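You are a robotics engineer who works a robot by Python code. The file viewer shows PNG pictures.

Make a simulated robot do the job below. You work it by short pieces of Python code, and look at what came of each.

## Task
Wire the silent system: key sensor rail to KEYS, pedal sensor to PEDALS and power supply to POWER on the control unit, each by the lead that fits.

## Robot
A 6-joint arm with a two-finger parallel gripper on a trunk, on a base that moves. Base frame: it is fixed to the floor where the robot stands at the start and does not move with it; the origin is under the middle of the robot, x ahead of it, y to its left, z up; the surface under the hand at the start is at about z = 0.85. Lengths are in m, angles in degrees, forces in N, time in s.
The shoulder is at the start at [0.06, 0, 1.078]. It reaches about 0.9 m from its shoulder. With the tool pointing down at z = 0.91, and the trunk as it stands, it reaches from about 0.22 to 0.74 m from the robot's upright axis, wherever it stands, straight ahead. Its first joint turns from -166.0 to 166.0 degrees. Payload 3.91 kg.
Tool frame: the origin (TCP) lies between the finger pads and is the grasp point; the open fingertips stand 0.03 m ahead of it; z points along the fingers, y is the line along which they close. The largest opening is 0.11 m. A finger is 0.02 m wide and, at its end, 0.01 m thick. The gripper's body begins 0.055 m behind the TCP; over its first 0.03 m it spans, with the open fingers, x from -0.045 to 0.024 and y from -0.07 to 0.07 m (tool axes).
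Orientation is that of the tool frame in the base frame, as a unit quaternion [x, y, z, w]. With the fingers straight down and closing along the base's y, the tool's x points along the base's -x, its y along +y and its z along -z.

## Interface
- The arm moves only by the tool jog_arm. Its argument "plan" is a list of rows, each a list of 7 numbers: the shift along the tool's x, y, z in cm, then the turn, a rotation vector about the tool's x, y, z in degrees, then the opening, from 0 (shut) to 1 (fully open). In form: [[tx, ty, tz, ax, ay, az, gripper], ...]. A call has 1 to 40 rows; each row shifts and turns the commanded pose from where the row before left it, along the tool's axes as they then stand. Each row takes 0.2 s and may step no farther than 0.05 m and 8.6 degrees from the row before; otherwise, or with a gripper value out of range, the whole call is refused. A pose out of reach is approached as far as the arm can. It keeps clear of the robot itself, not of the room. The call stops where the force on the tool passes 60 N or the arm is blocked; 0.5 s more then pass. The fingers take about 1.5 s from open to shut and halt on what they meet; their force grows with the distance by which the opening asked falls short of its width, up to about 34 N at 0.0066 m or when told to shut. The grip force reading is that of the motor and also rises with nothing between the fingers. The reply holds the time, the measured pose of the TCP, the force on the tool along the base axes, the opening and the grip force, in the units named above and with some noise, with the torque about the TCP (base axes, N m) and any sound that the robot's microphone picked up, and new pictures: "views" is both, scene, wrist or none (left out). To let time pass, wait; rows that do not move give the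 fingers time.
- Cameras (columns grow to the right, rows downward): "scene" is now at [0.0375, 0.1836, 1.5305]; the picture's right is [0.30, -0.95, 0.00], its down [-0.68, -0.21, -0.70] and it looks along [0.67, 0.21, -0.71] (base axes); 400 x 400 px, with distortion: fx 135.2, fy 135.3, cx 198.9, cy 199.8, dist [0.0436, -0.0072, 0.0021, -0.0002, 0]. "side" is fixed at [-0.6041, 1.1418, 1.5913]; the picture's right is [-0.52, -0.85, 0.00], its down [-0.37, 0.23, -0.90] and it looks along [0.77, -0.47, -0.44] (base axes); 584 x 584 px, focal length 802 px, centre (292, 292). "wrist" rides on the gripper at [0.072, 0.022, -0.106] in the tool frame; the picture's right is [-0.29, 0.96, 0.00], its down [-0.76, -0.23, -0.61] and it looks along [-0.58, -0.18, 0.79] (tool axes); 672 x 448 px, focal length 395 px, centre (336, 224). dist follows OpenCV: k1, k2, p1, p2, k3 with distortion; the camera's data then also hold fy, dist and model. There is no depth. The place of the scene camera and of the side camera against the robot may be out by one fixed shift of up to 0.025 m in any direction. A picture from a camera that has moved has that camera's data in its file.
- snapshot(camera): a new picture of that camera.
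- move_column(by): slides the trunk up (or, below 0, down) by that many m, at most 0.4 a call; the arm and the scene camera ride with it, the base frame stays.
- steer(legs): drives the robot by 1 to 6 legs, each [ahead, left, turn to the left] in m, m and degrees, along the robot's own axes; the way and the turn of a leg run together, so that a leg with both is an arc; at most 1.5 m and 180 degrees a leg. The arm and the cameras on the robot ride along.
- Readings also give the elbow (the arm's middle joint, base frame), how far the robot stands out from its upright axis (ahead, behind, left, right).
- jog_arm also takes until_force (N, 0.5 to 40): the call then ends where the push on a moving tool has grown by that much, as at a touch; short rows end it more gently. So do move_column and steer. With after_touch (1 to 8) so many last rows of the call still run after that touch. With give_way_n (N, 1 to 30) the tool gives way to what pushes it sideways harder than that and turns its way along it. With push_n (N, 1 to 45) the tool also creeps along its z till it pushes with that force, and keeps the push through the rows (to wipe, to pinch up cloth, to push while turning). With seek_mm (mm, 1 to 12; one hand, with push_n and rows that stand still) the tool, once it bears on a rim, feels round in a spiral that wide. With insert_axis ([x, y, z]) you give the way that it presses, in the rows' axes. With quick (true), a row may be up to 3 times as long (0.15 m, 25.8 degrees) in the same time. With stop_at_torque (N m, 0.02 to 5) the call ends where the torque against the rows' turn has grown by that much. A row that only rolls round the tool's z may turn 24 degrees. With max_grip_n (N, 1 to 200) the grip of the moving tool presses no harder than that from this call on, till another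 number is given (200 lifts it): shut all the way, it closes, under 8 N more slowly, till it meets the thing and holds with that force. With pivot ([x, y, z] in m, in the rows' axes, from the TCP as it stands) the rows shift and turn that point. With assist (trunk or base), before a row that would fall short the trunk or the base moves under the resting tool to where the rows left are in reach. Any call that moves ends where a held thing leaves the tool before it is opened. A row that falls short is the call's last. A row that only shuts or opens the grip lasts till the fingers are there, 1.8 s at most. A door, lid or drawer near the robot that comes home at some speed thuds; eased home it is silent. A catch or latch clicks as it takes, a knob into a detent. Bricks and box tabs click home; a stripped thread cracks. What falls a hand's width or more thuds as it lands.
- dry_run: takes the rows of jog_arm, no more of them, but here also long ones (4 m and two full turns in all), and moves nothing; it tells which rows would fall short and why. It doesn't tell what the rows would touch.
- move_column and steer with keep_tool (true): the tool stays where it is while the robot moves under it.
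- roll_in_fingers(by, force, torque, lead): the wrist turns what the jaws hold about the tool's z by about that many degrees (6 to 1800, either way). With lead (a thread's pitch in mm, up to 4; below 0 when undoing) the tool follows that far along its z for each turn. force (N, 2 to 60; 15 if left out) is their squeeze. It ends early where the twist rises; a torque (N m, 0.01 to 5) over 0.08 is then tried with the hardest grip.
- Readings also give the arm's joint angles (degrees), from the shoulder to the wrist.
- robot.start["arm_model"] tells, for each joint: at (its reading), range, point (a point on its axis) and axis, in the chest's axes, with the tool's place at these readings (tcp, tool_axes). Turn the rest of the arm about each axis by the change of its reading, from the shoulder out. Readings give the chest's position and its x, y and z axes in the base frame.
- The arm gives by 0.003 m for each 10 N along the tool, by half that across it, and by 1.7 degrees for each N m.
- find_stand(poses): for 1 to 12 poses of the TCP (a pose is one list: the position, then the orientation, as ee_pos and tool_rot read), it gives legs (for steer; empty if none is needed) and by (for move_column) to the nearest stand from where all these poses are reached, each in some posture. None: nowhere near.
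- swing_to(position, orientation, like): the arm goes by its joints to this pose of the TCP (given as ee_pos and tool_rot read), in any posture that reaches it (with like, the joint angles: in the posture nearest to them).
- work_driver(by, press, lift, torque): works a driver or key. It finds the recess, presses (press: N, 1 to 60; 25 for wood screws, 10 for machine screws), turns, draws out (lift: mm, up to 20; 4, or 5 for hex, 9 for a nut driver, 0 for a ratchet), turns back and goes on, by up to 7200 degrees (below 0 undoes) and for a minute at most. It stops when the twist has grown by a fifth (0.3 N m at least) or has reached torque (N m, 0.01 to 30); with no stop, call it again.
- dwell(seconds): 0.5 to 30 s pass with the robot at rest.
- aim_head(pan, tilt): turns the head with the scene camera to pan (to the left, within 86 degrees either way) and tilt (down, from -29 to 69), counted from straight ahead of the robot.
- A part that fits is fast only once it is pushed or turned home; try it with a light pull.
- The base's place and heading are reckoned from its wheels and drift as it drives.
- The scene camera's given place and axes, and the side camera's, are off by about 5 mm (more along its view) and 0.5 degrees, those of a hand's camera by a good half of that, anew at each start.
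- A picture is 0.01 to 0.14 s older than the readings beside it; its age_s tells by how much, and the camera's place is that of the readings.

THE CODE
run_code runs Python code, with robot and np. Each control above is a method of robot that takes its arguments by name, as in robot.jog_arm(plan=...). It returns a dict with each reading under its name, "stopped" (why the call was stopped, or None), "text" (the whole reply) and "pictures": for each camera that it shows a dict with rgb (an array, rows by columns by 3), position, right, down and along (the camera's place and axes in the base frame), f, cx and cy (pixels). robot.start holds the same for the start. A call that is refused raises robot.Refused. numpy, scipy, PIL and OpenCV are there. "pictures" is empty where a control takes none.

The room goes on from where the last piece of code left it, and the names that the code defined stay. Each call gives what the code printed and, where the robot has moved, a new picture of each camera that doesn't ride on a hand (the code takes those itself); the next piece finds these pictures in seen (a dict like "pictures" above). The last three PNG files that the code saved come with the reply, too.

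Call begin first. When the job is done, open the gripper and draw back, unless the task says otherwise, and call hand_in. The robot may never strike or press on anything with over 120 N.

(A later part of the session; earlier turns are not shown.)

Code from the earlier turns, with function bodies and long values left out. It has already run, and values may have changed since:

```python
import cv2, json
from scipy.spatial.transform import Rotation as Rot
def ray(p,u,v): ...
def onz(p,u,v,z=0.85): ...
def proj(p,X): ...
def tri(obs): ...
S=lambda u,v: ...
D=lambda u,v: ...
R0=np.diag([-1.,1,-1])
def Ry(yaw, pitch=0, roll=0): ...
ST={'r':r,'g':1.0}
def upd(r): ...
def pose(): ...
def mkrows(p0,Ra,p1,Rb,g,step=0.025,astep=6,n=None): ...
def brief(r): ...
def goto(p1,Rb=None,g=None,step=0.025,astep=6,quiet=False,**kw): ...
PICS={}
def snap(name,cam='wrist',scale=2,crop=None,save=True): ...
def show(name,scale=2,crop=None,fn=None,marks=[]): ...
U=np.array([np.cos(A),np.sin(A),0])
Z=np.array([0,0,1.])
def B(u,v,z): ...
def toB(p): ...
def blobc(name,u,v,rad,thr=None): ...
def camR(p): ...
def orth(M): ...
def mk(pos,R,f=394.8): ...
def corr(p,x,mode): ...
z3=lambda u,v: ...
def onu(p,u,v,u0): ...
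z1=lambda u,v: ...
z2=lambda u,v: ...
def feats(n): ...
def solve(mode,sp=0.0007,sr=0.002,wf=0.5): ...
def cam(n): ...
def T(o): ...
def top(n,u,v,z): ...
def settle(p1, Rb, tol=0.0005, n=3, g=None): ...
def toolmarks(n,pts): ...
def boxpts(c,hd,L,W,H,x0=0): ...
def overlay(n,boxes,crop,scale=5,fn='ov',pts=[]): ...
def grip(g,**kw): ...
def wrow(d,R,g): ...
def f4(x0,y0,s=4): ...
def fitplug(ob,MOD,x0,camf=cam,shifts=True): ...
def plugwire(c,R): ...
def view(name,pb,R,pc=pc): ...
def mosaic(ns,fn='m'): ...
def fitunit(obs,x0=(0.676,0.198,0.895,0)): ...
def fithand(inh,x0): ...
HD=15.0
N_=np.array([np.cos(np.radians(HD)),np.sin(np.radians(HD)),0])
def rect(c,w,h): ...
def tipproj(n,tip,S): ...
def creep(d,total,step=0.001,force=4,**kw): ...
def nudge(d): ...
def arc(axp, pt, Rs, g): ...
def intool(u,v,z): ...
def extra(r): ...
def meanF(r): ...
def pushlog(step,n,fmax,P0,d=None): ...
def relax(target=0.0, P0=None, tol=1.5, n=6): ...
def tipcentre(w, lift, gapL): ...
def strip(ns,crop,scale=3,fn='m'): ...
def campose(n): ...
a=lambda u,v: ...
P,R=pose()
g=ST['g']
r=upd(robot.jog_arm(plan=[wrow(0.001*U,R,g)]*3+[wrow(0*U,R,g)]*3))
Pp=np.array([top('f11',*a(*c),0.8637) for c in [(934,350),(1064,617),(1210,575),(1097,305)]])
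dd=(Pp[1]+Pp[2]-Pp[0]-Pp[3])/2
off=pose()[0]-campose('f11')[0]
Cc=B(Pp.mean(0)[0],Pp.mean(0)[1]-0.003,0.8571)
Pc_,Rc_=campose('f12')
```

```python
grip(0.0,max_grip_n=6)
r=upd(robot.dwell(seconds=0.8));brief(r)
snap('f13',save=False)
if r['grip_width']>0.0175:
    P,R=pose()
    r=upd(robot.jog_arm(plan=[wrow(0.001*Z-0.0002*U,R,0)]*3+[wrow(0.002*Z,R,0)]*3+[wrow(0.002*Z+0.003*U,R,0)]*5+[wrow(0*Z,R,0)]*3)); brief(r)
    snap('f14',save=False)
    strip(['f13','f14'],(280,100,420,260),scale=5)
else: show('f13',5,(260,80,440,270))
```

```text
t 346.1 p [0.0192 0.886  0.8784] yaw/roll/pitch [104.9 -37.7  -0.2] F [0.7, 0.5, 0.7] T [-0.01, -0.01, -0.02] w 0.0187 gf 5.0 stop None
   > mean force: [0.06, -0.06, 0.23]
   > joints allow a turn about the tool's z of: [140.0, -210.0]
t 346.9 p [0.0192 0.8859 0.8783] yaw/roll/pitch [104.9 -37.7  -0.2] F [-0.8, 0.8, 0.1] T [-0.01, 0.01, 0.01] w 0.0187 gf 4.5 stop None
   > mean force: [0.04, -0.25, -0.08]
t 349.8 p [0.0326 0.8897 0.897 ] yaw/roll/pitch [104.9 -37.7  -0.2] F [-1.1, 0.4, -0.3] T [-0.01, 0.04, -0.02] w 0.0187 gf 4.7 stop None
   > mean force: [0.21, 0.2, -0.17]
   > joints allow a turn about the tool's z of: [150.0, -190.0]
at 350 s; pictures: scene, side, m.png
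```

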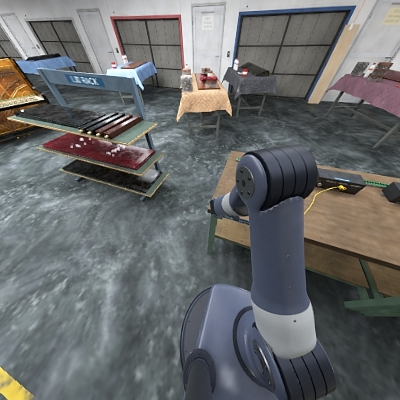

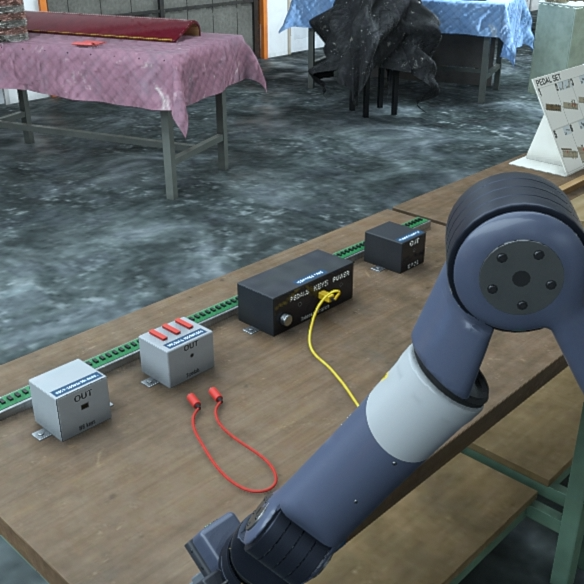

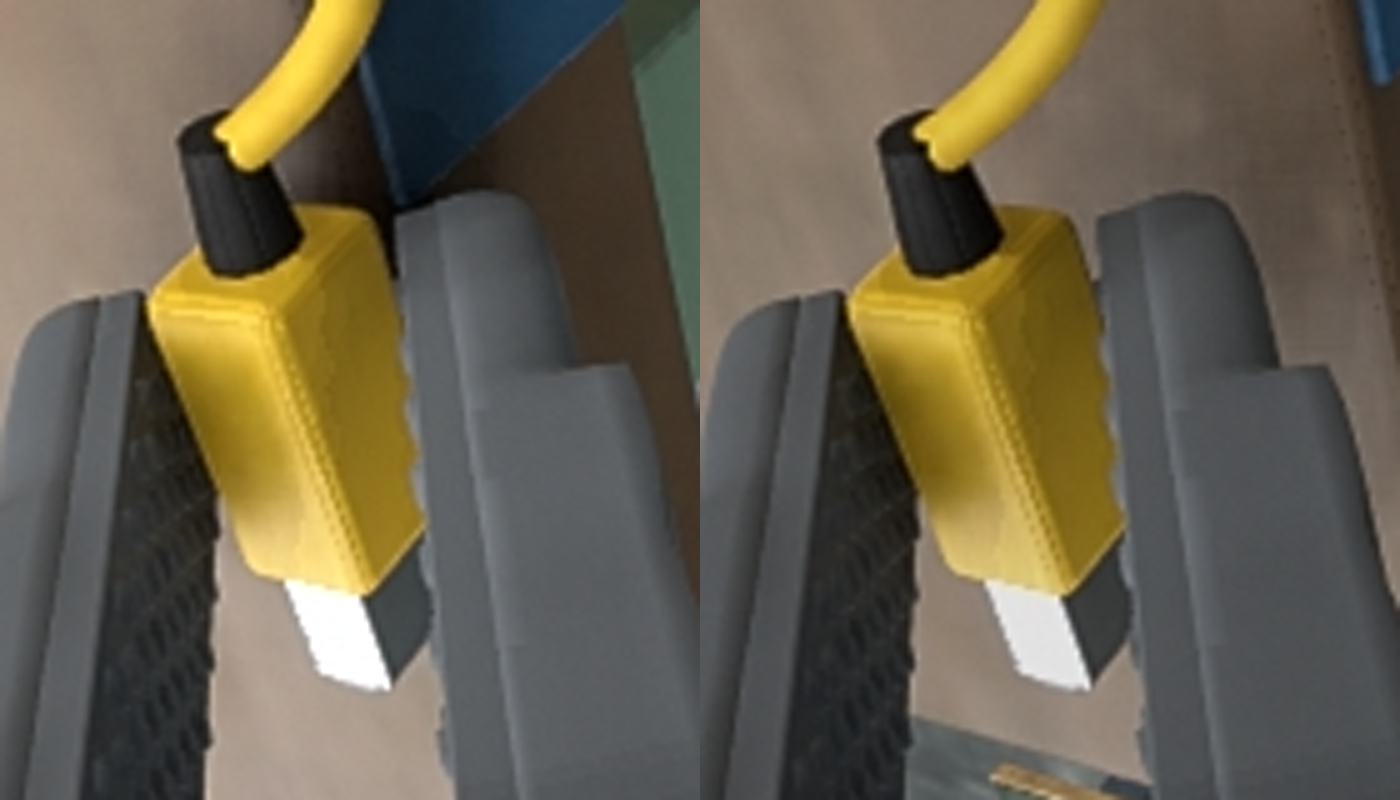

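```python
goto(B(0.30,0.85,0.905),Ry(100,0,-25),step=0.008,astep=5,quiet=True)
grip(0.0,max_grip_n=14)
goto(B(0.33,0.83,1.0),Ry(90,0,0),step=0.01,astep=5,quiet=True)
goto(B(0.42,0.83,1.06),Ry(70,0,0),step=0.01,astep=5)
r=upd(robot.steer(legs=[[0.24,0,0]],keep_tool=True)); print(r['robot x, y, heading'],r['stopped'],toB(pose()[0]),toB(np.r_[r['robot x, y, heading'][:2],0]))
snap('s10','side',scale=2)
```

```text
t 351.7 p [0.0634 0.9    0.9054] yaw/roll/pitch [100.4 -24.9   0. ] F [-0.6, 0.5, 0.7] T [0.02, -0.02, -0.01] w 0.0182 gf 11.8 stop None
   > mean force: [0.2, -0.08, -0.27]
   > joints allow a turn about the tool's z of: [200.0, -140.0]
t 357.1 p [0.1824 0.9135 1.0584] yaw/roll/pitch [69.6 -0.   0.3] F [-0.7, -0.5, -0.5] T [-0.04, 0.02, 0.01] w 0.0182 gf 12.2 stop None
   > joints allow a turn about the tool's z of: [200.0, -130.0]
[-0.1752, 0.5947, 15.0] None [0.4185 0.8275 1.0601] [-0.0099  0.6199  0.    ]
at 363 s; pictures: scene, side, s10.png
```

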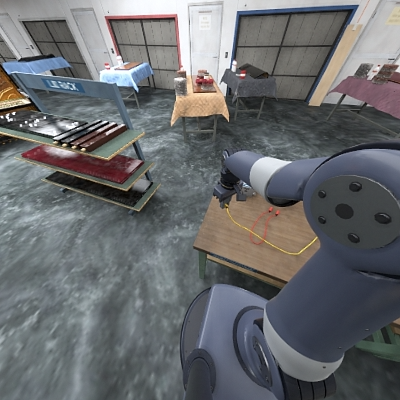

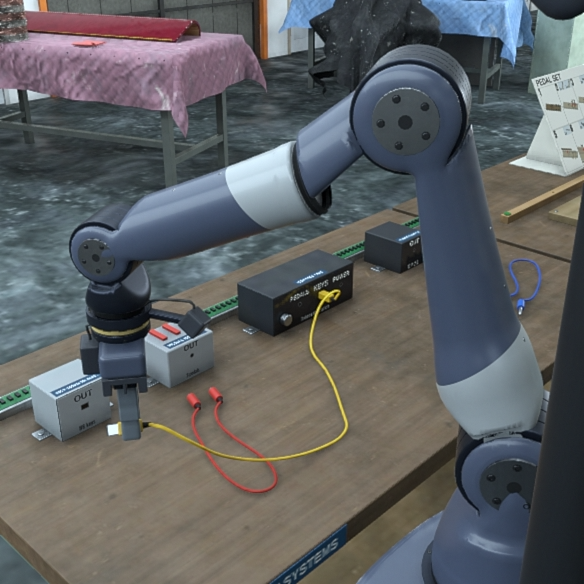

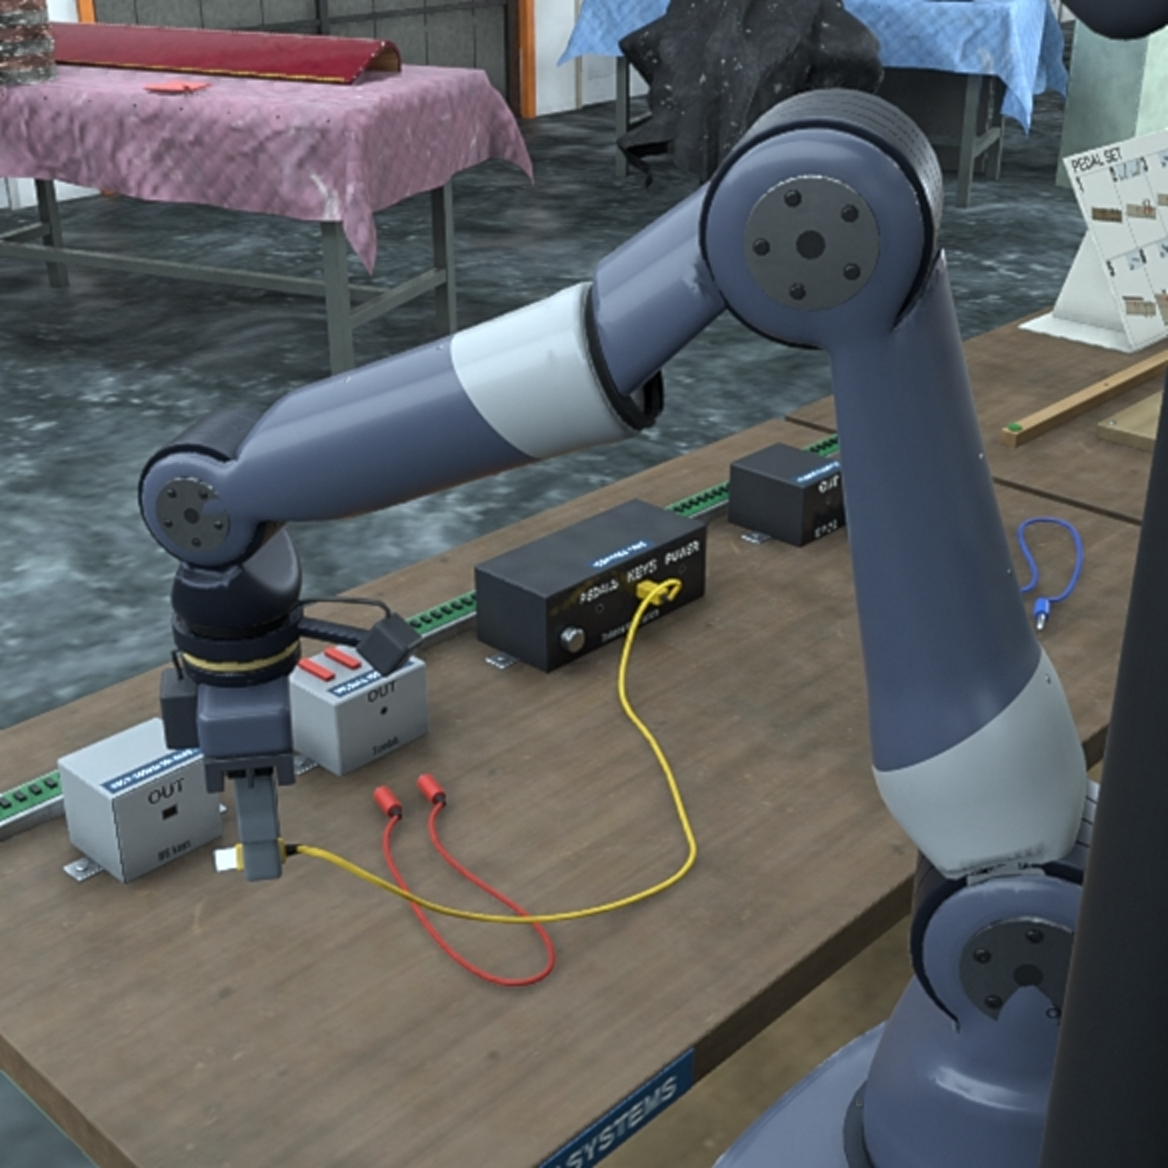

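```python
goto(B(0.55,0.78,1.0),Ry(35),step=0.012,astep=5,quiet=True)
view('l1',(0.605,0.775,0.945),Ry(15))
view('l2',(0.605,0.69,0.945),Ry(15))
view('l3',(0.615,0.715,0.945),Ry(15,0,50))
view('l4',(0.615,0.67,0.91),Ry(15,0,50))
mosaic(['l1','l2','l3','l4'])
show('l4',7,(290,110,400,260),fn='z1')
```

```text
at 375 s; pictures: scene, side, m.png, z1.png
```

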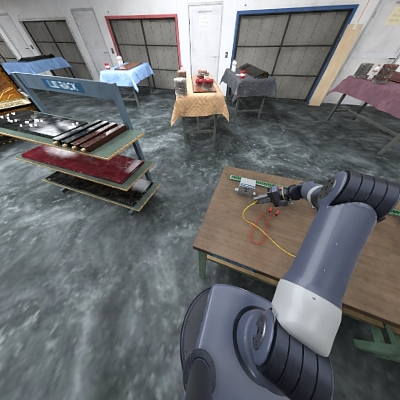

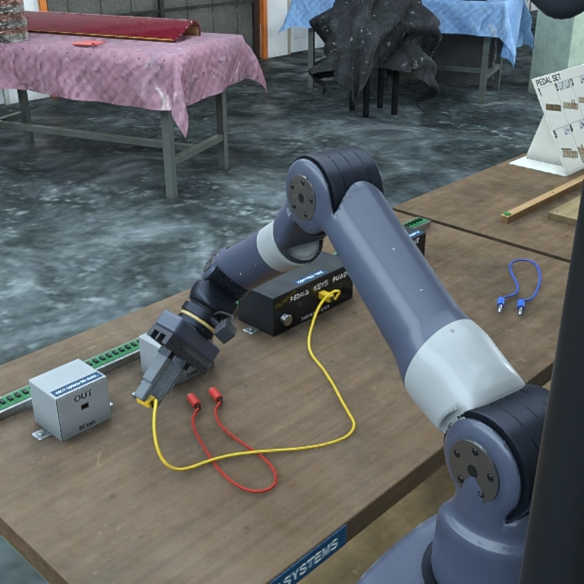

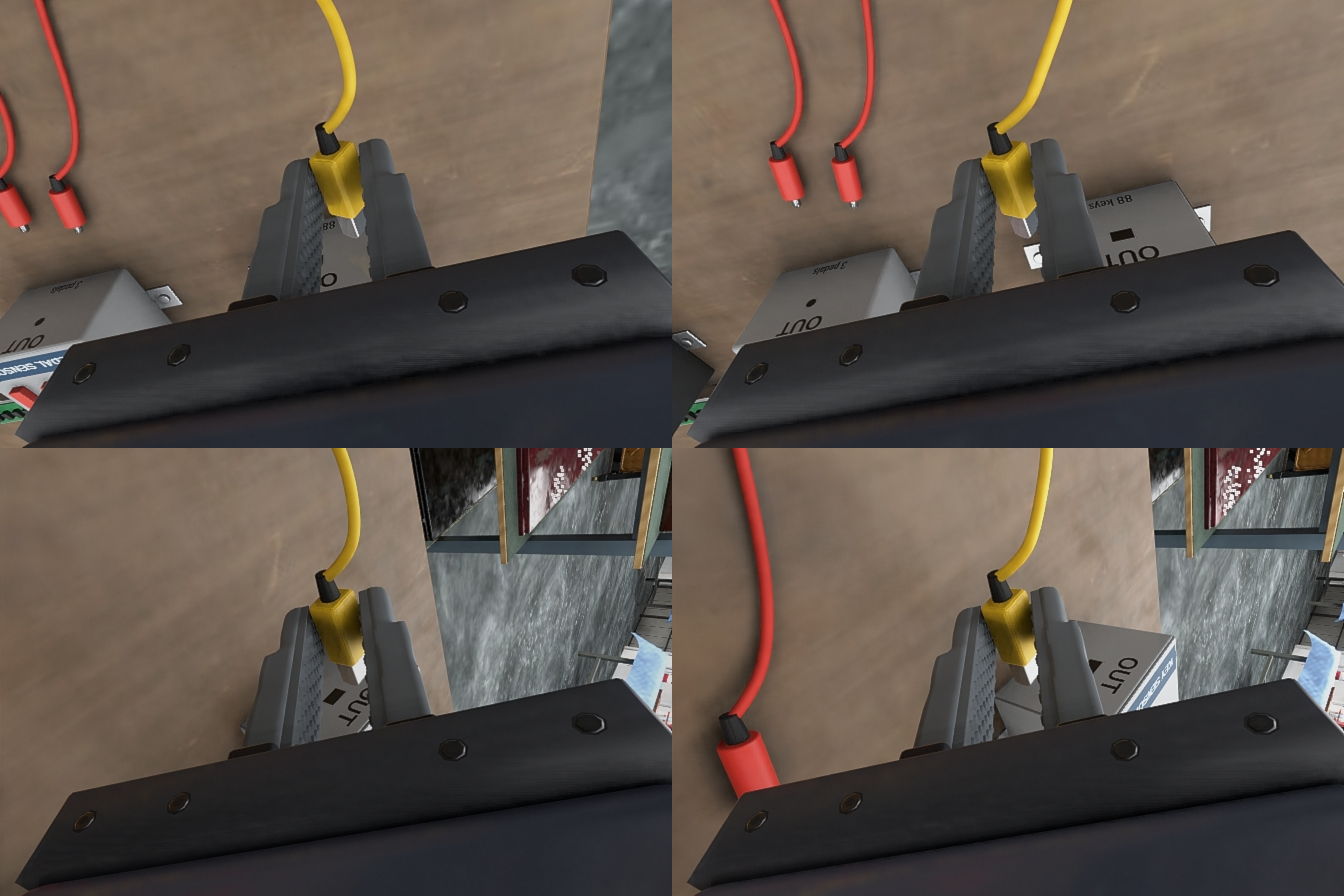

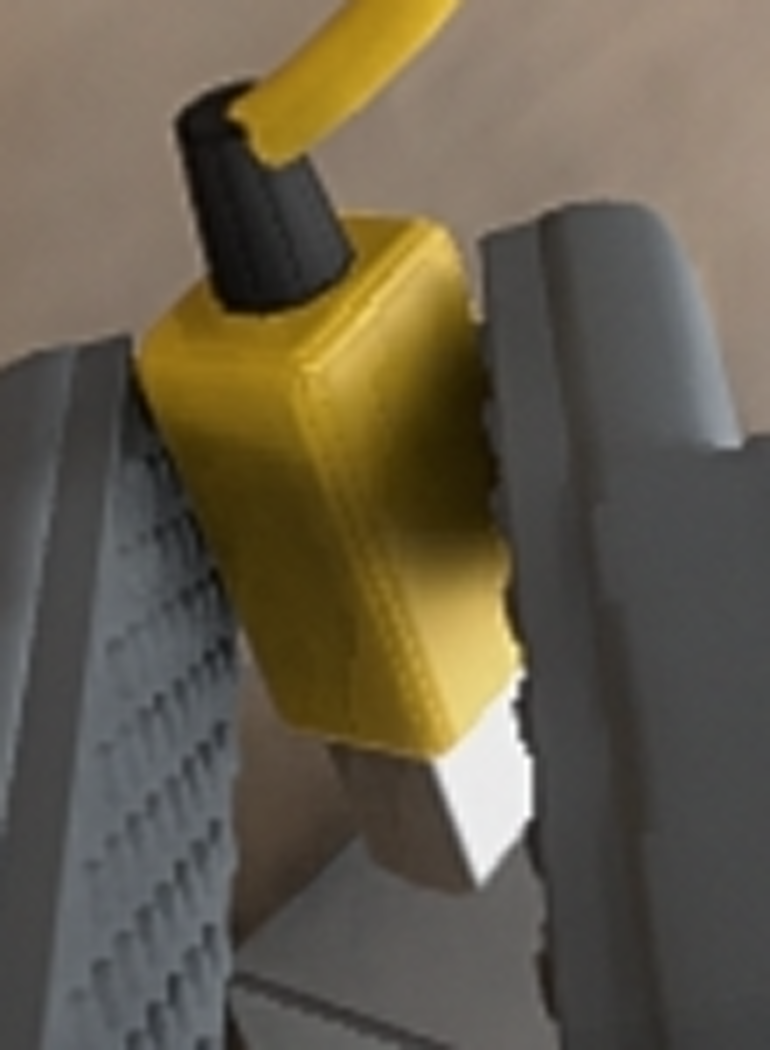

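```python
def darkc(name,u,v,rad):
    g=PICS[name]['rgb'].astype(float).mean(2); s=6; x0=int(u-rad);y0=int(v-rad);n=int(2*rad+1)
    c=cv2.resize(g[y0:y0+n,x0:x0+n],None,fx=s,fy=s,interpolation=cv2.INTER_CUBIC)
    ci=(int((v-y0)*s),int((u-x0)*s)); lo=np.median(c[ci[0]-4:ci[0]+5,ci[1]-4:ci[1]+5]); hi=np.percentile(c,80)
    nl,lab=cv2.connectedComponents((c<(lo+hi)/2).astype(np.uint8)); ys,xs=np.nonzero(lab==lab[ci])
    return (x0+(xs.mean()+.5)/s,y0+(ys.mean()+.5)/s)
o=[('l2',*darkc('l2',450.5,234.5,16)),('l3',*darkc('l3',335.5,249.5,12))]; print(o)
KB,e=T(o); print(KB,e,[top(n,u,v,0.895) for n,u,v in o])
o2=[('l1',*darkc('l1',40,322,9)),('l2',*darkc('l2',138.5,303,9))]; print(T(o2),[top(n,u,v,0.895) for n,u,v in o2])
a=f4(290,110,7)
inh={'rr':(140,357),'rl':(302,372),'rb':(440,225),'fl':(440,755),'fr':(285,725),'tl':(480,890),'tr':(375,865),'rel':(230,112)}
xh=fithand({k:np.array(a(*c)) for k,c in inh.items()},[-0.003,0,0.025,0,0,36])
Rh=R0@Rot.from_euler('ZYX',xh[3:],degrees=True).as_matrix(); print('tip',xh[:3]+Rh@np.array([0.025,0,0]))
```

```text
[('l2', np.float64(450.06155290765446), np.float64(235.0045222984933)), ('l3', np.float64(334.2799227799228), np.float64(248.64221364221365))]
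[0.6818 0.7297 0.8971] [0.0009, 0.0009] [array([0.6826, 0.73  , 0.895 ]), array([0.6852, 0.7315, 0.895 ])]
(array([0.6834, 0.5195, 0.8915]), [0.0005, 0.0005]) [array([0.6811, 0.5243, 0.895 ]), array([0.6797, 0.5236, 0.895 ])]
in hand [-0.0024 -0.0004  0.0268  1.0638 -2.1333 35.9458] [-0.9  0.2  0.2 -0.5  1.8  0.9  0.7  1.1 -0.2  1.5 -0.6 -1.3 -0.3 -0.8 -0.5 -0.9 -0.6  1.1  0.9]
tip [-0.0274  0.      0.0259]
at 375 s; pictures: none, as the robot has not moved
```

```python
KBX=B(0.683,0.7305,0.895)
Ri=Ry(HD,0,54); tip=np.array([-0.0275,0,0.026])
grip(0.0,max_grip_n=22)
goto(KBX-0.035*N_-Ri@tip,Ri,step=0.008,quiet=True)
goto(KBX-0.008*N_-Ri@tip,Ri,step=0.004,until_force=4,quiet=True)
settle(KBX-0.008*N_-Ri@tip,Ri,tol=0.0007,n=2)
snap('m1',save=False)
X=tipproj('m1',tip,KBX)
overlay('m1',[rect(KBX,.0125,.0088)],(290,110,480,290),5,'ov',pts=[X])
snap('s11','side',scale=5,crop=(20,270,260,460))
```

```text
t 376.1 p [0.4137 0.7908 0.9264] yaw/roll/pitch [14.9 50.4  0. ] F [-0.6, -0.6, 0.2] T [0.04, 0.03, -0.03] w 0.0186 gf 20.5 stop None
   > mean force: [-0.17, 0.14, -0.21]
   > joints allow a turn about the tool's z of: [200.0, -130.0]
at [0.6478 0.7108 0.9119] err mm [0.5 1.1 1.6] ang [-0.31  0.47 -0.03] F [-0.2, -0.6, 0.3] w 0.0179
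tip rel socket (along,left,up) mm: cam-based [-9.2  0.5  1.4]  ee-based [-7.6  1.   1.3]
at 383 s; pictures: scene, side, ov.png, s11.png
```

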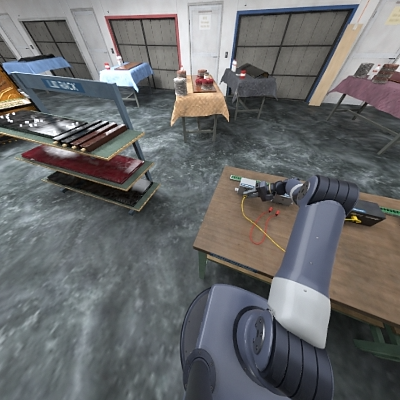

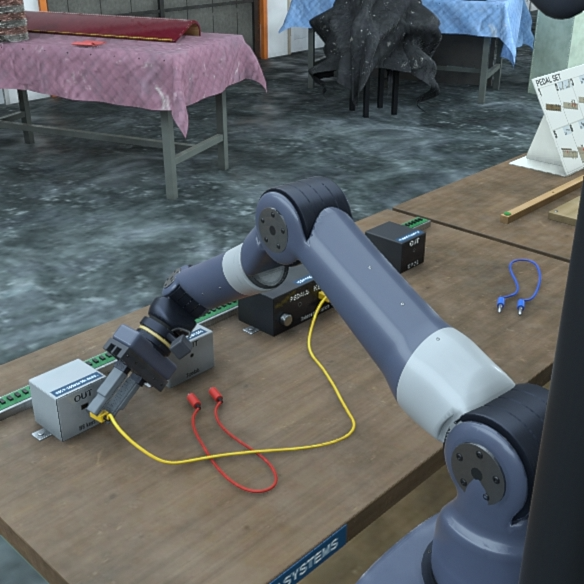

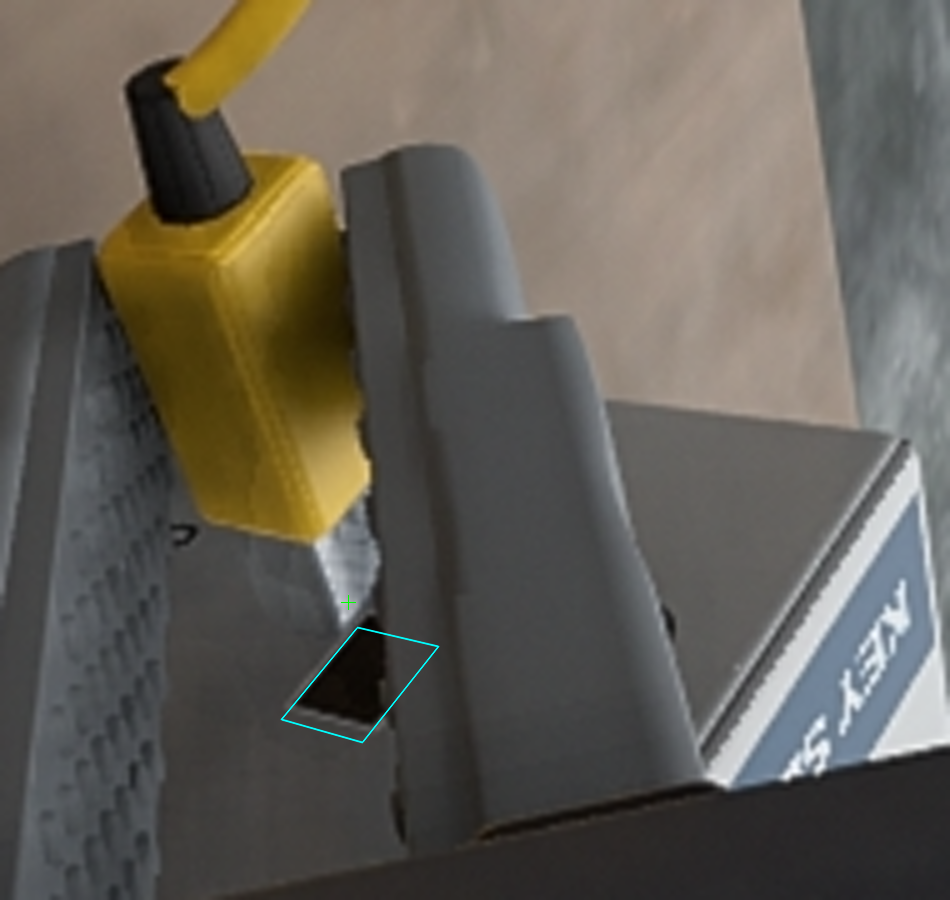

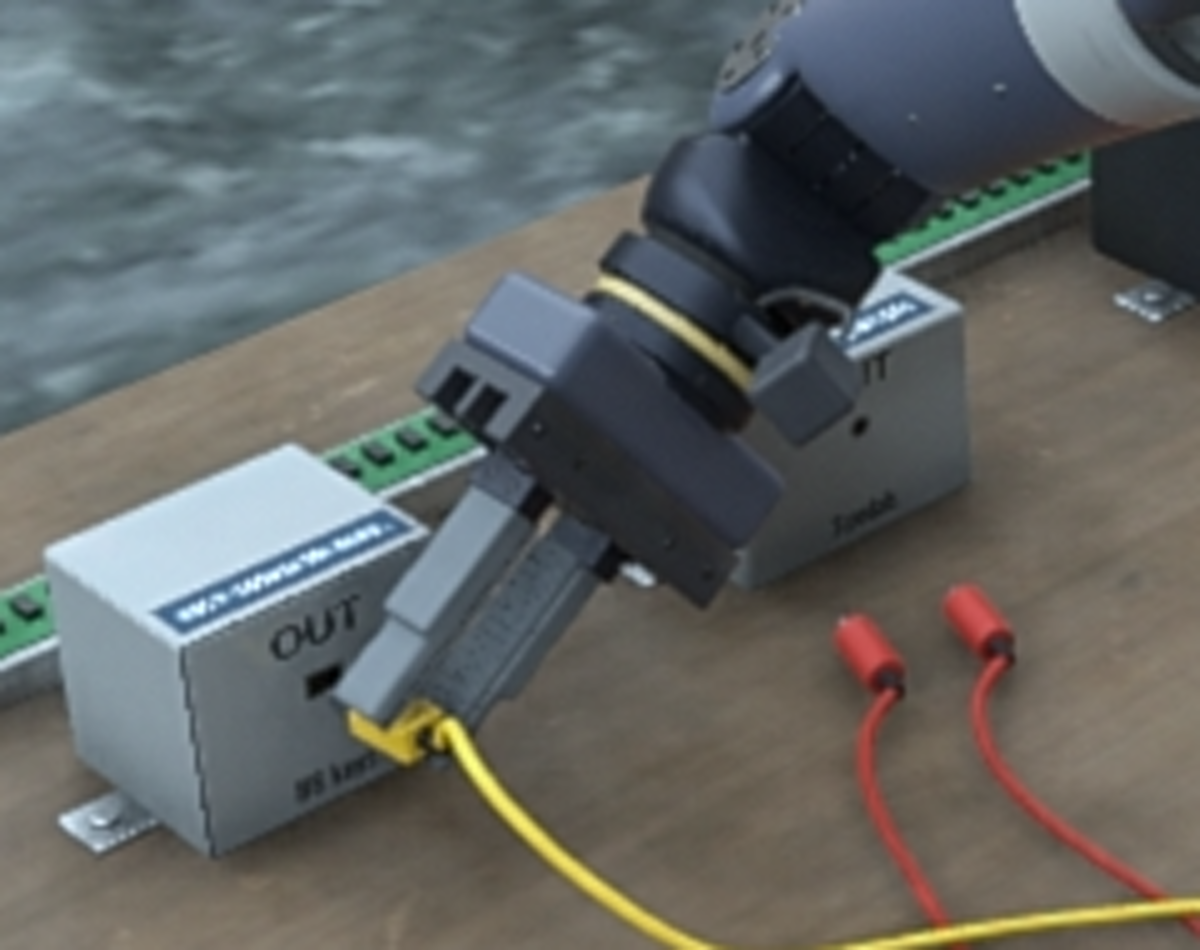

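```python
a5=f4(290,110,5)
for c,dz,dv in [((295,708),-0.0044,-0.00625),((370,617),-0.0044,0.00625),((375,728),0.0044,-0.00625)]:
    print(toB(onu(cam('m1'),*a5(*c),0.683))-[0,dv,dz], top('m1',*a5(*c),0.895+dz)-[0,dv,dz])
KBX=B(0.6825,0.7322,0.8953)
X=tipproj('m1',tip,KBX)
d=KBX-X; d-=N_*(d@N_); print(d)
nudge(d)
creep(N_,0.014,force=4)
snap('m2',save=False)
X=tipproj('m2',tip,KBX)
overlay('m2',[rect(KBX,.0125,.0088)],(290,110,480,290),5,'ov',pts=[X])
```

```text
[0.683  0.7321 0.8954] [0.6835 0.7325 0.895 ]
[0.683  0.732  0.8955] [0.6835 0.7325 0.895 ]
[0.683  0.7323 0.8951] [0.6832 0.7324 0.895 ]
tip rel socket (along,left,up) mm: cam-based [-8.7 -1.2  1.1]  ee-based [-7.1 -0.7  1. ]
[-0.0003  0.0011 -0.0011]
stopped: stopped in row 14: the force on the tool changed by as much 
t 387.2 p [0.4461 0.8612 0.9104] yaw/roll/pitch [14.2 53.8 -0.9] F [1.6, 0.8, -0.4] T [0.02, -0.04, -0.01] w 0.0179 gf 19.4 stop None
   > mean force: [0.78, 0.04, 0.21]
tip rel socket (along,left,up) mm: cam-based [4.2 0.3 0.6]  ee-based [ 5.1 -0.8 -0.5]
at 387 s; pictures: scene, side, ov.png
```

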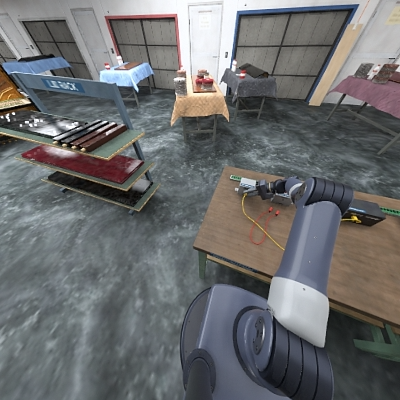

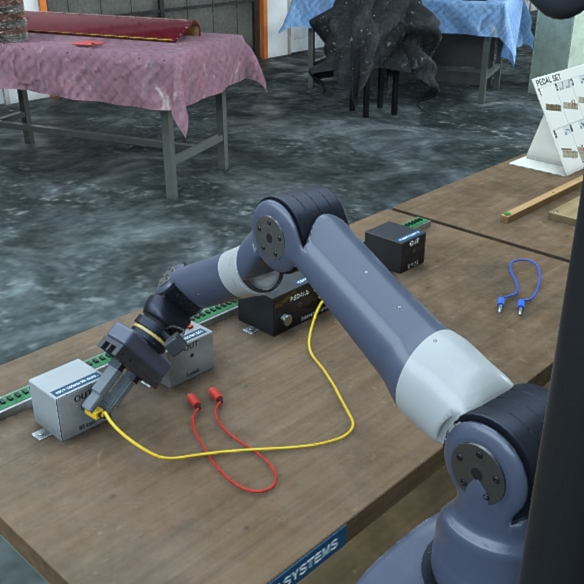

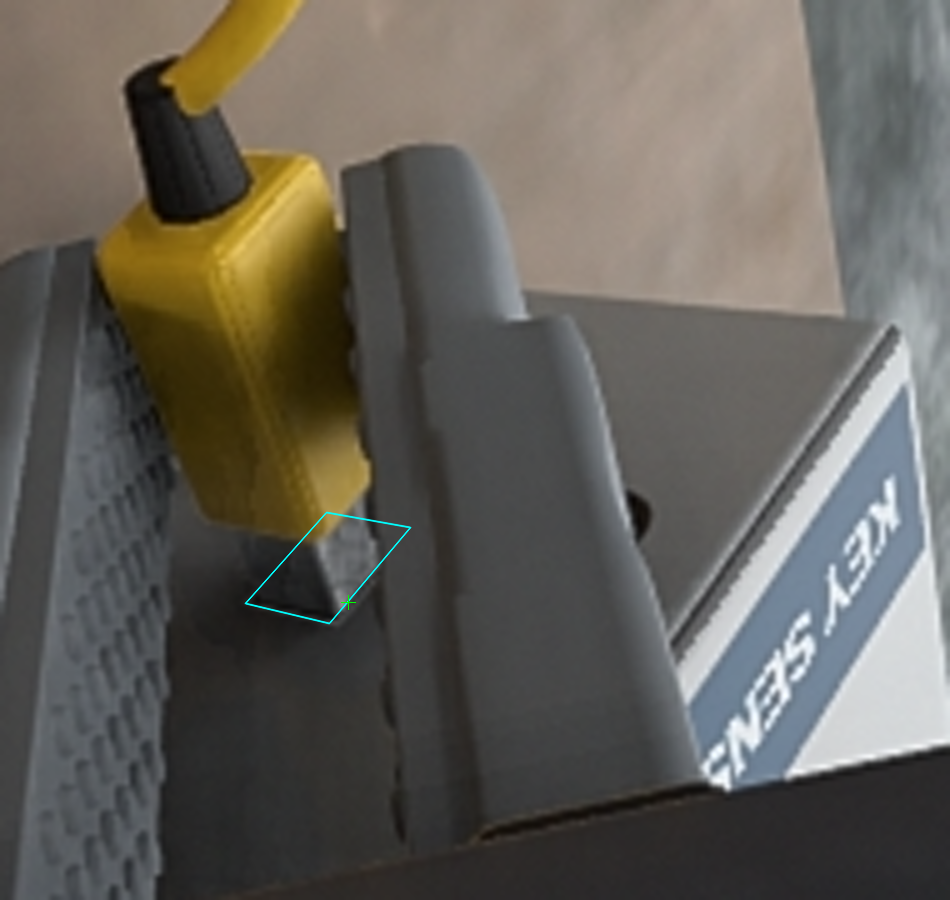

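```python
P0=pose()[0]
pushlog(0.0012,14,19,P0)
brief(ST['r'])
snap('m3',save=False)
X=tipproj('m3',tip,KBX)
overlay('m3',[rect(KBX,.0125,.0088)],(290,110,480,290),5,'ov',pts=[X])
```

```text
pos mm [-0.  -0.1 -0.2] F [-2.7 -0.7  2.9] w 0.0179
pos mm [ 1.7 -0.2 -0.6] F [-4.2  0.5  3.2] w 0.0179
pos mm [1.3 0.2 0.8] F [-3.2  0.5  3. ] w 0.0179
pos mm [4.3 0.8 0.5] F [-4.   0.4  1.3] w 0.0179
pos mm [ 4.6 -0.3  0.3] F [-5.7  0.4  2.7] w 0.0179
pos mm [ 3.6 -0.5  0.6] F [-7.5 -0.4  2.8] w 0.0179
pos mm [ 5.3  0.1 -0.3] F [-9.7  0.7  3.3] w 0.0179
pos mm [ 6.  -0.5  0.9] F [-12.    0.3   3.2] w 0.0177
pos mm [ 7.3 -1.   1. ] F [-11.7   0.4   3.6] w 0.0177
pos mm [ 8.1 -0.4  1.2] F [-11.2   0.4   3.9] w 0.0177
   > heard: snap
pos mm [ 8.5 -0.4  1.2] F [-10.2   0.8   3.9] w 0.0176
pos mm [9.4 0.2 0.4] F [-12.1   0.3   3.9] w 0.0176
pos mm [9.8 0.5 0.2] F [-13.7   0.3   2.7] w 0.0178
pos mm [10.8  1.2 -0.5] F [-16.1   0.9   3.2] w 0.0178
t 402.6 p [0.4562 0.8651 0.9099] yaw/roll/pitch [14.2 54.2 -2. ] F [-14.8, -2.3, 3.5] T [0.12, 0.19, 0.28] w 0.0178 gf 17.4 stop None
   > mean force: [-15.8, -3.35, 3.24]
   > joints allow a turn about the tool's z of: [190.0, -140.0]
tip rel socket (along,left,up) mm: cam-based [15.3  0.5 -1.1]  ee-based [15.3  0.9 -1.2]
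at 403 s; pictures: scene, side, ov.png
```

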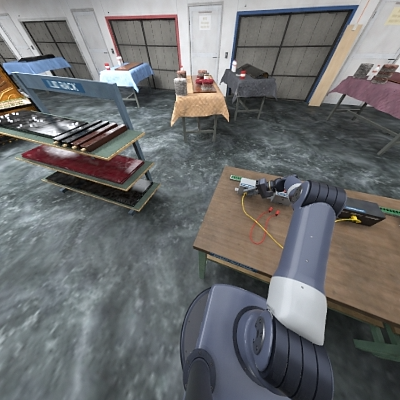

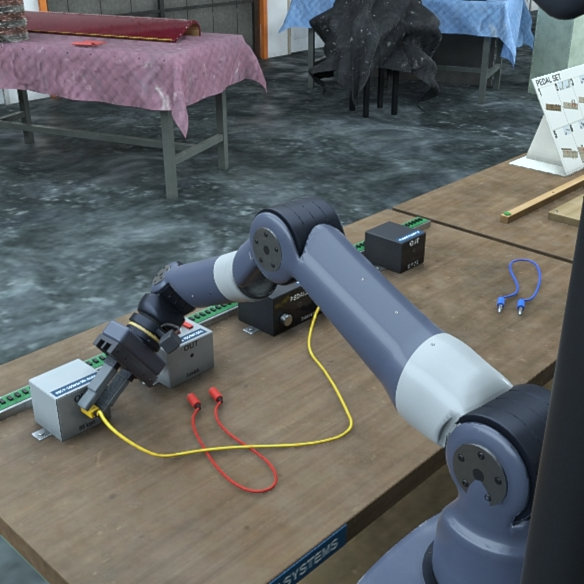

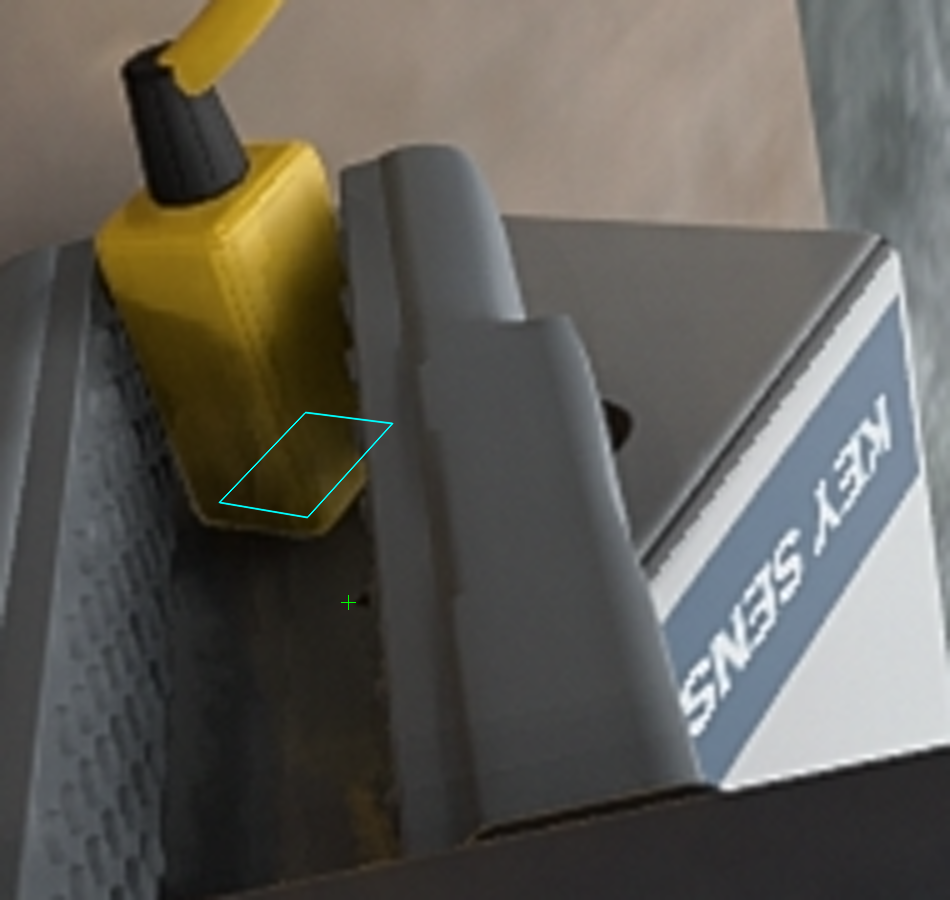

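```python
HEARD=[]
_upd=upd
def upd(r):
    for l in r['text'].split('\n'):
        if l.startswith('heard'): HEARD.append((r.get('time_s'),l)); print('   !!',r.get('time_s'),l)
    return _upd(r)
relax(0,P0); snap('m4',save=False); relax(3.5,P0,tol=1); snap('m5',save=False)
relax(-8,P0,tol=2); relax(-1,P0)
grip(0.028/0.11)
snap('m6',save=False)
strip(['m4','m5','m6'],(290,110,400,260),scale=5)
```

```text
axial F -0.6 pos [10.3  1.5 -0.6]
axial F 1.9 pos [ 9.9  0.1 -1.2]
axial F -6.5 pos [10.1 -0.  -1.1]
axial F -0.7 pos [10.   0.1 -1.2]
t 418.7 p [0.457  0.8638 0.9097] yaw/roll/pitch [14.6 53.9 -0.7] F [-0.6, -0.3, -0.7] T [0.0, 0.01, -0.02] w 0.0275 gf 0.0 stop None
   > mean force: [-0.42, 0.58, -0.08]
   > joints allow a turn about the tool's z of: [190.0, -140.0]
at 419 s; pictures: scene, side, m.png
```

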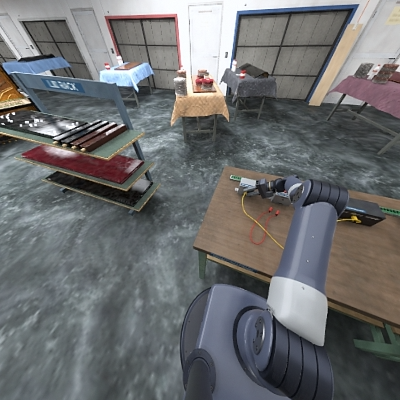

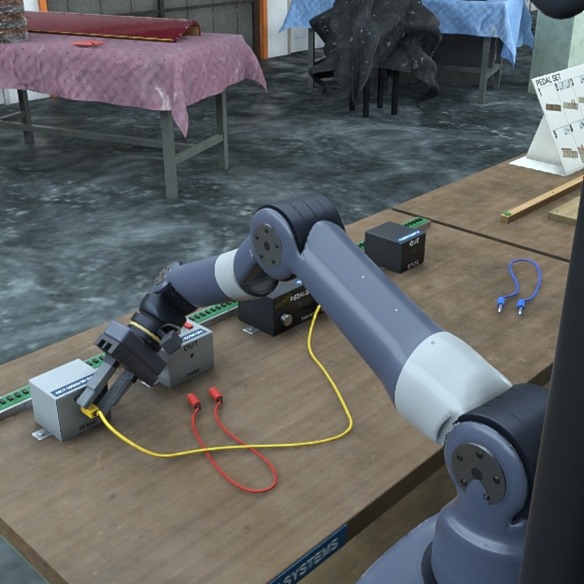

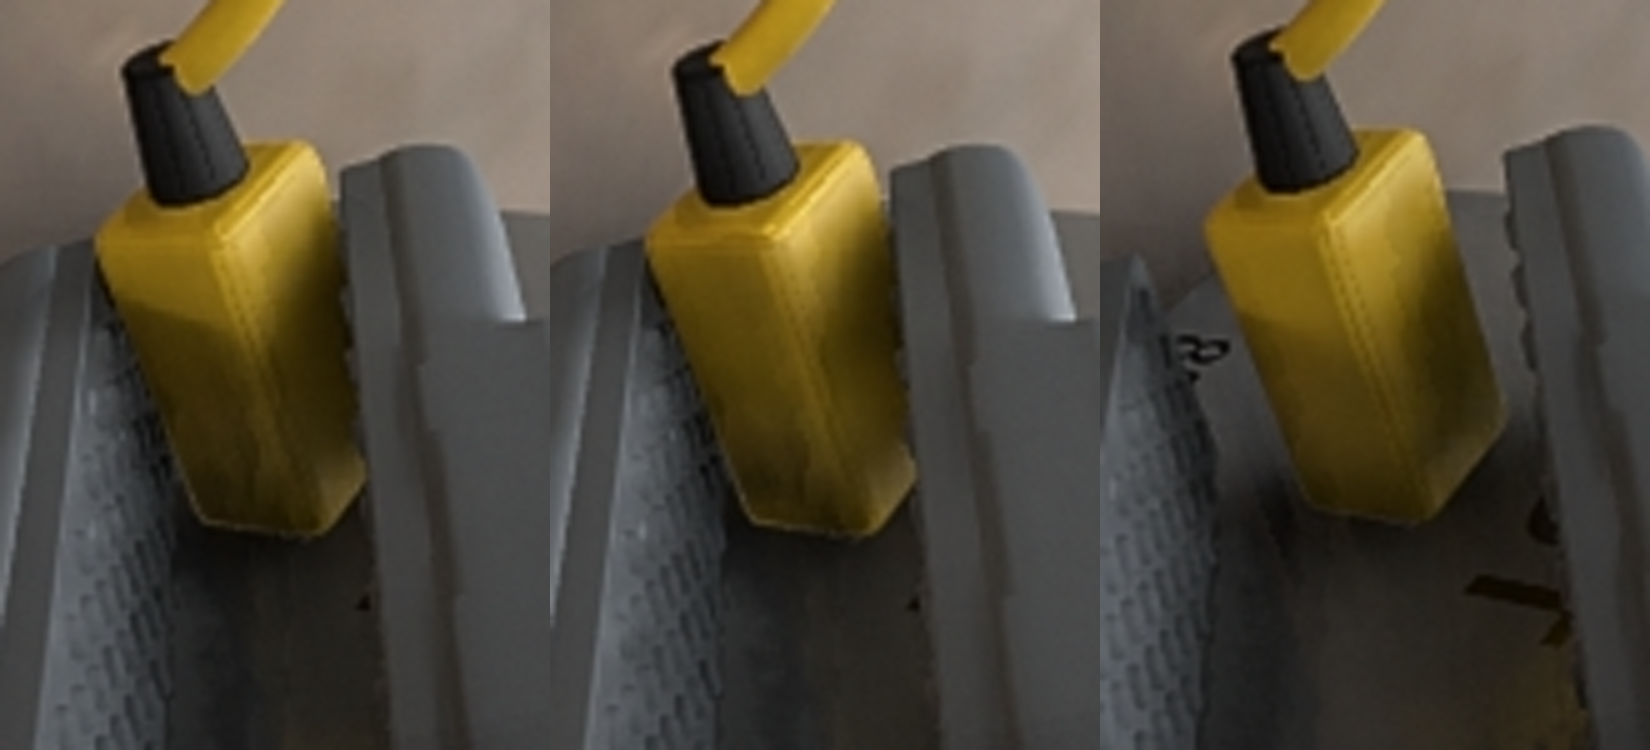

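```python
P,R=pose()
goto(P-0.03*R[:,2]-0.004*N_,step=0.008,until_force=5,quiet=True)
goto(pose()[0]+0.05*Z-0.02*N_,step=0.012,quiet=True)
goto(B(0.64,0.71,1.0),Ry(60),g=0.6,quiet=True)
goto(B(0.698,0.715,0.975),Ry(105),g=0.6,astep=8)
upd(robot.dwell(seconds=0.6)); snap('n1'); 
c=proj(cam('n1'),KBX); print(c)
show('n1',8,(int(c[0])-50,int(c[1])-45,int(c[0])+90,int(c[1])+45),fn='z1')
```

```text
t 426.7 p [0.4826 0.8747 0.9772] yaw/roll/pitch [105.   -0.5  -0.1] F [0.1, 0.3, 0.5] T [-0.01, -0.03, 0.0] w 0.0654 gf 0.0 stop None
   > joints allow a turn about the tool's z of: [250.0, -90.0]
[381.3133 142.176 ]
at 427 s; pictures: scene, side, n1.png, z1.png
```

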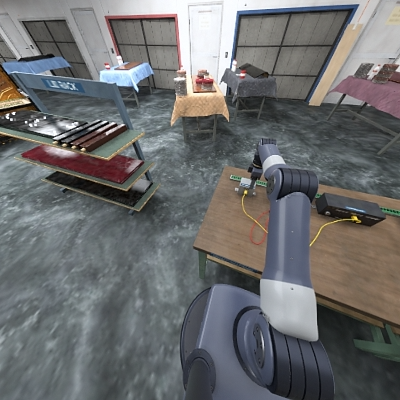

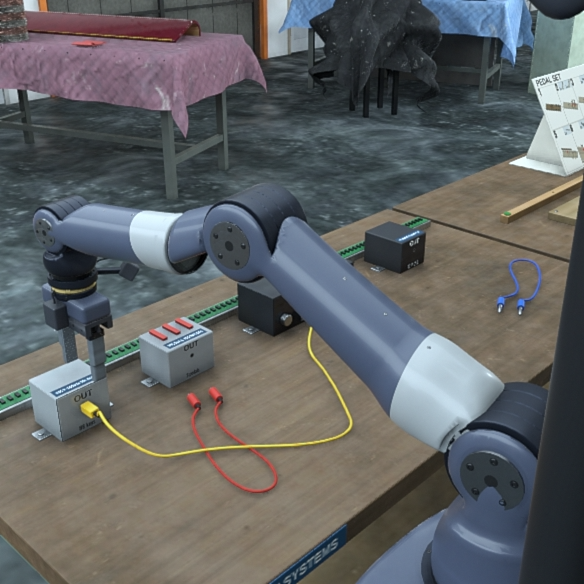

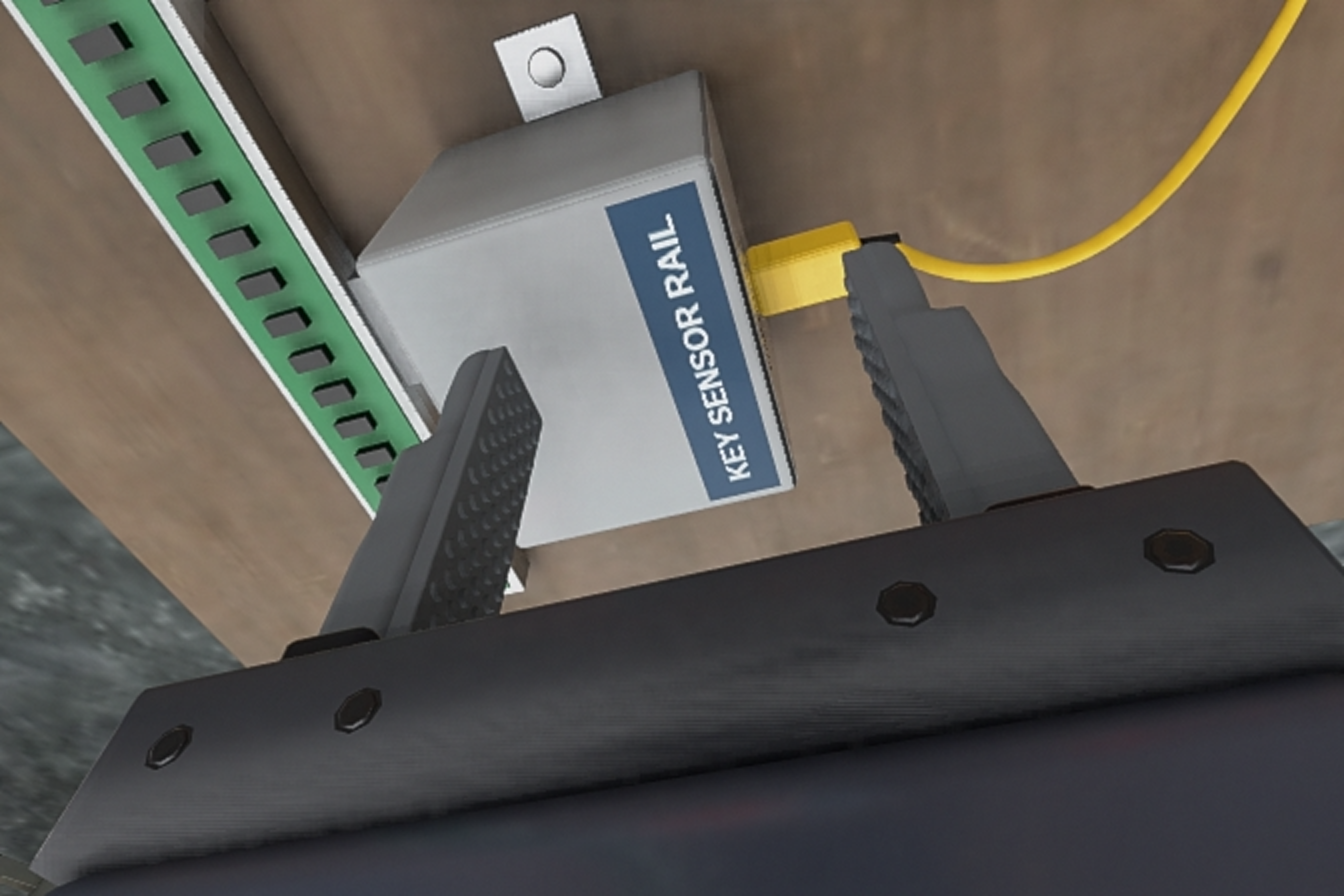

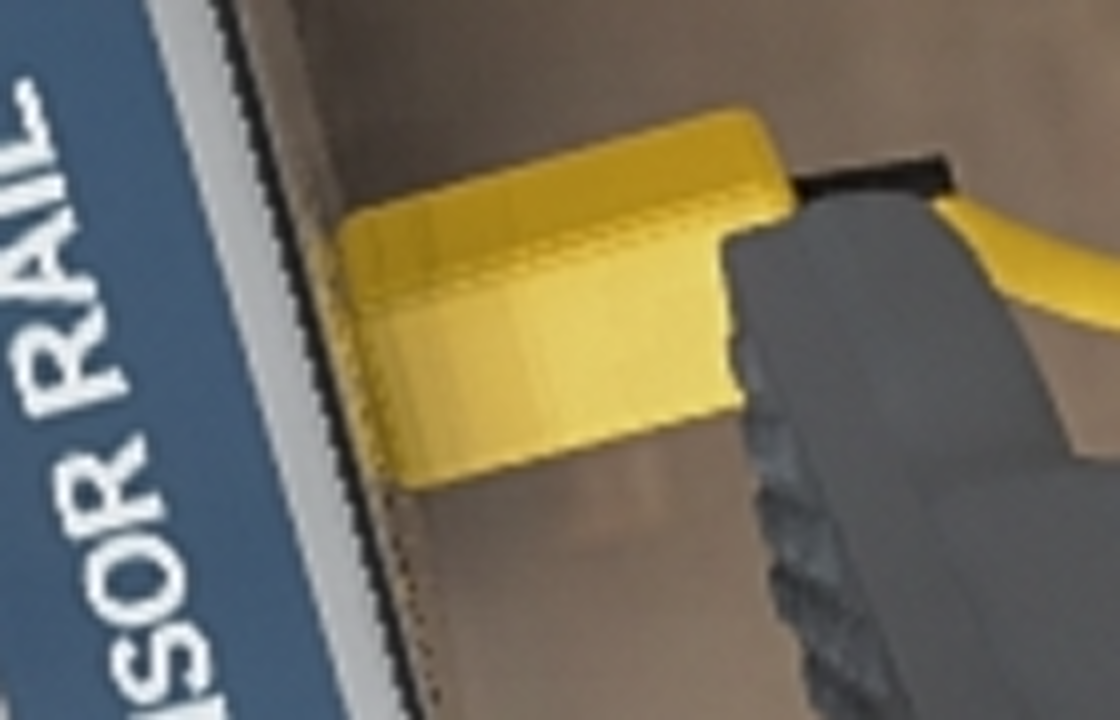

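```python
goto(B(0.62,0.68,1.0),Ry(60),g=0.6,astep=8,quiet=True)
goto(B(0.58,0.57,0.97),Ry(15),g=0.6,astep=8,quiet=True)
r=upd(robot.steer(legs=[[0,-0.22,0]],keep_tool=True)); print(r['robot x, y, heading'],r['stopped'],toB(pose()[0]),toB(np.r_[r['robot x, y, heading'][:2],0]))
def look(name,pb,R,g=None):
    goto(B(*pb),R,g=g,step=0.02,astep=8,quiet=True); upd(robot.dwell(seconds=0.6)); snap(name,save=False)
look('r1',(0.61,0.545,0.935),Ry(5),g=0.8)
look('r2',(0.60,0.55,0.925),Ry(85),g=0.4)
look('r3',(0.61,0.52,0.935),Ry(15,25),g=0.8)
show('r1');show('r2');show('r3')
```

```text
[-0.1251, 0.3869, 15.3] None [0.5788 0.5753 0.9703] [-0.0172  0.4063  0.    ]
at 443 s; pictures: scene, side, r1.png, r2.png, r3.png
```

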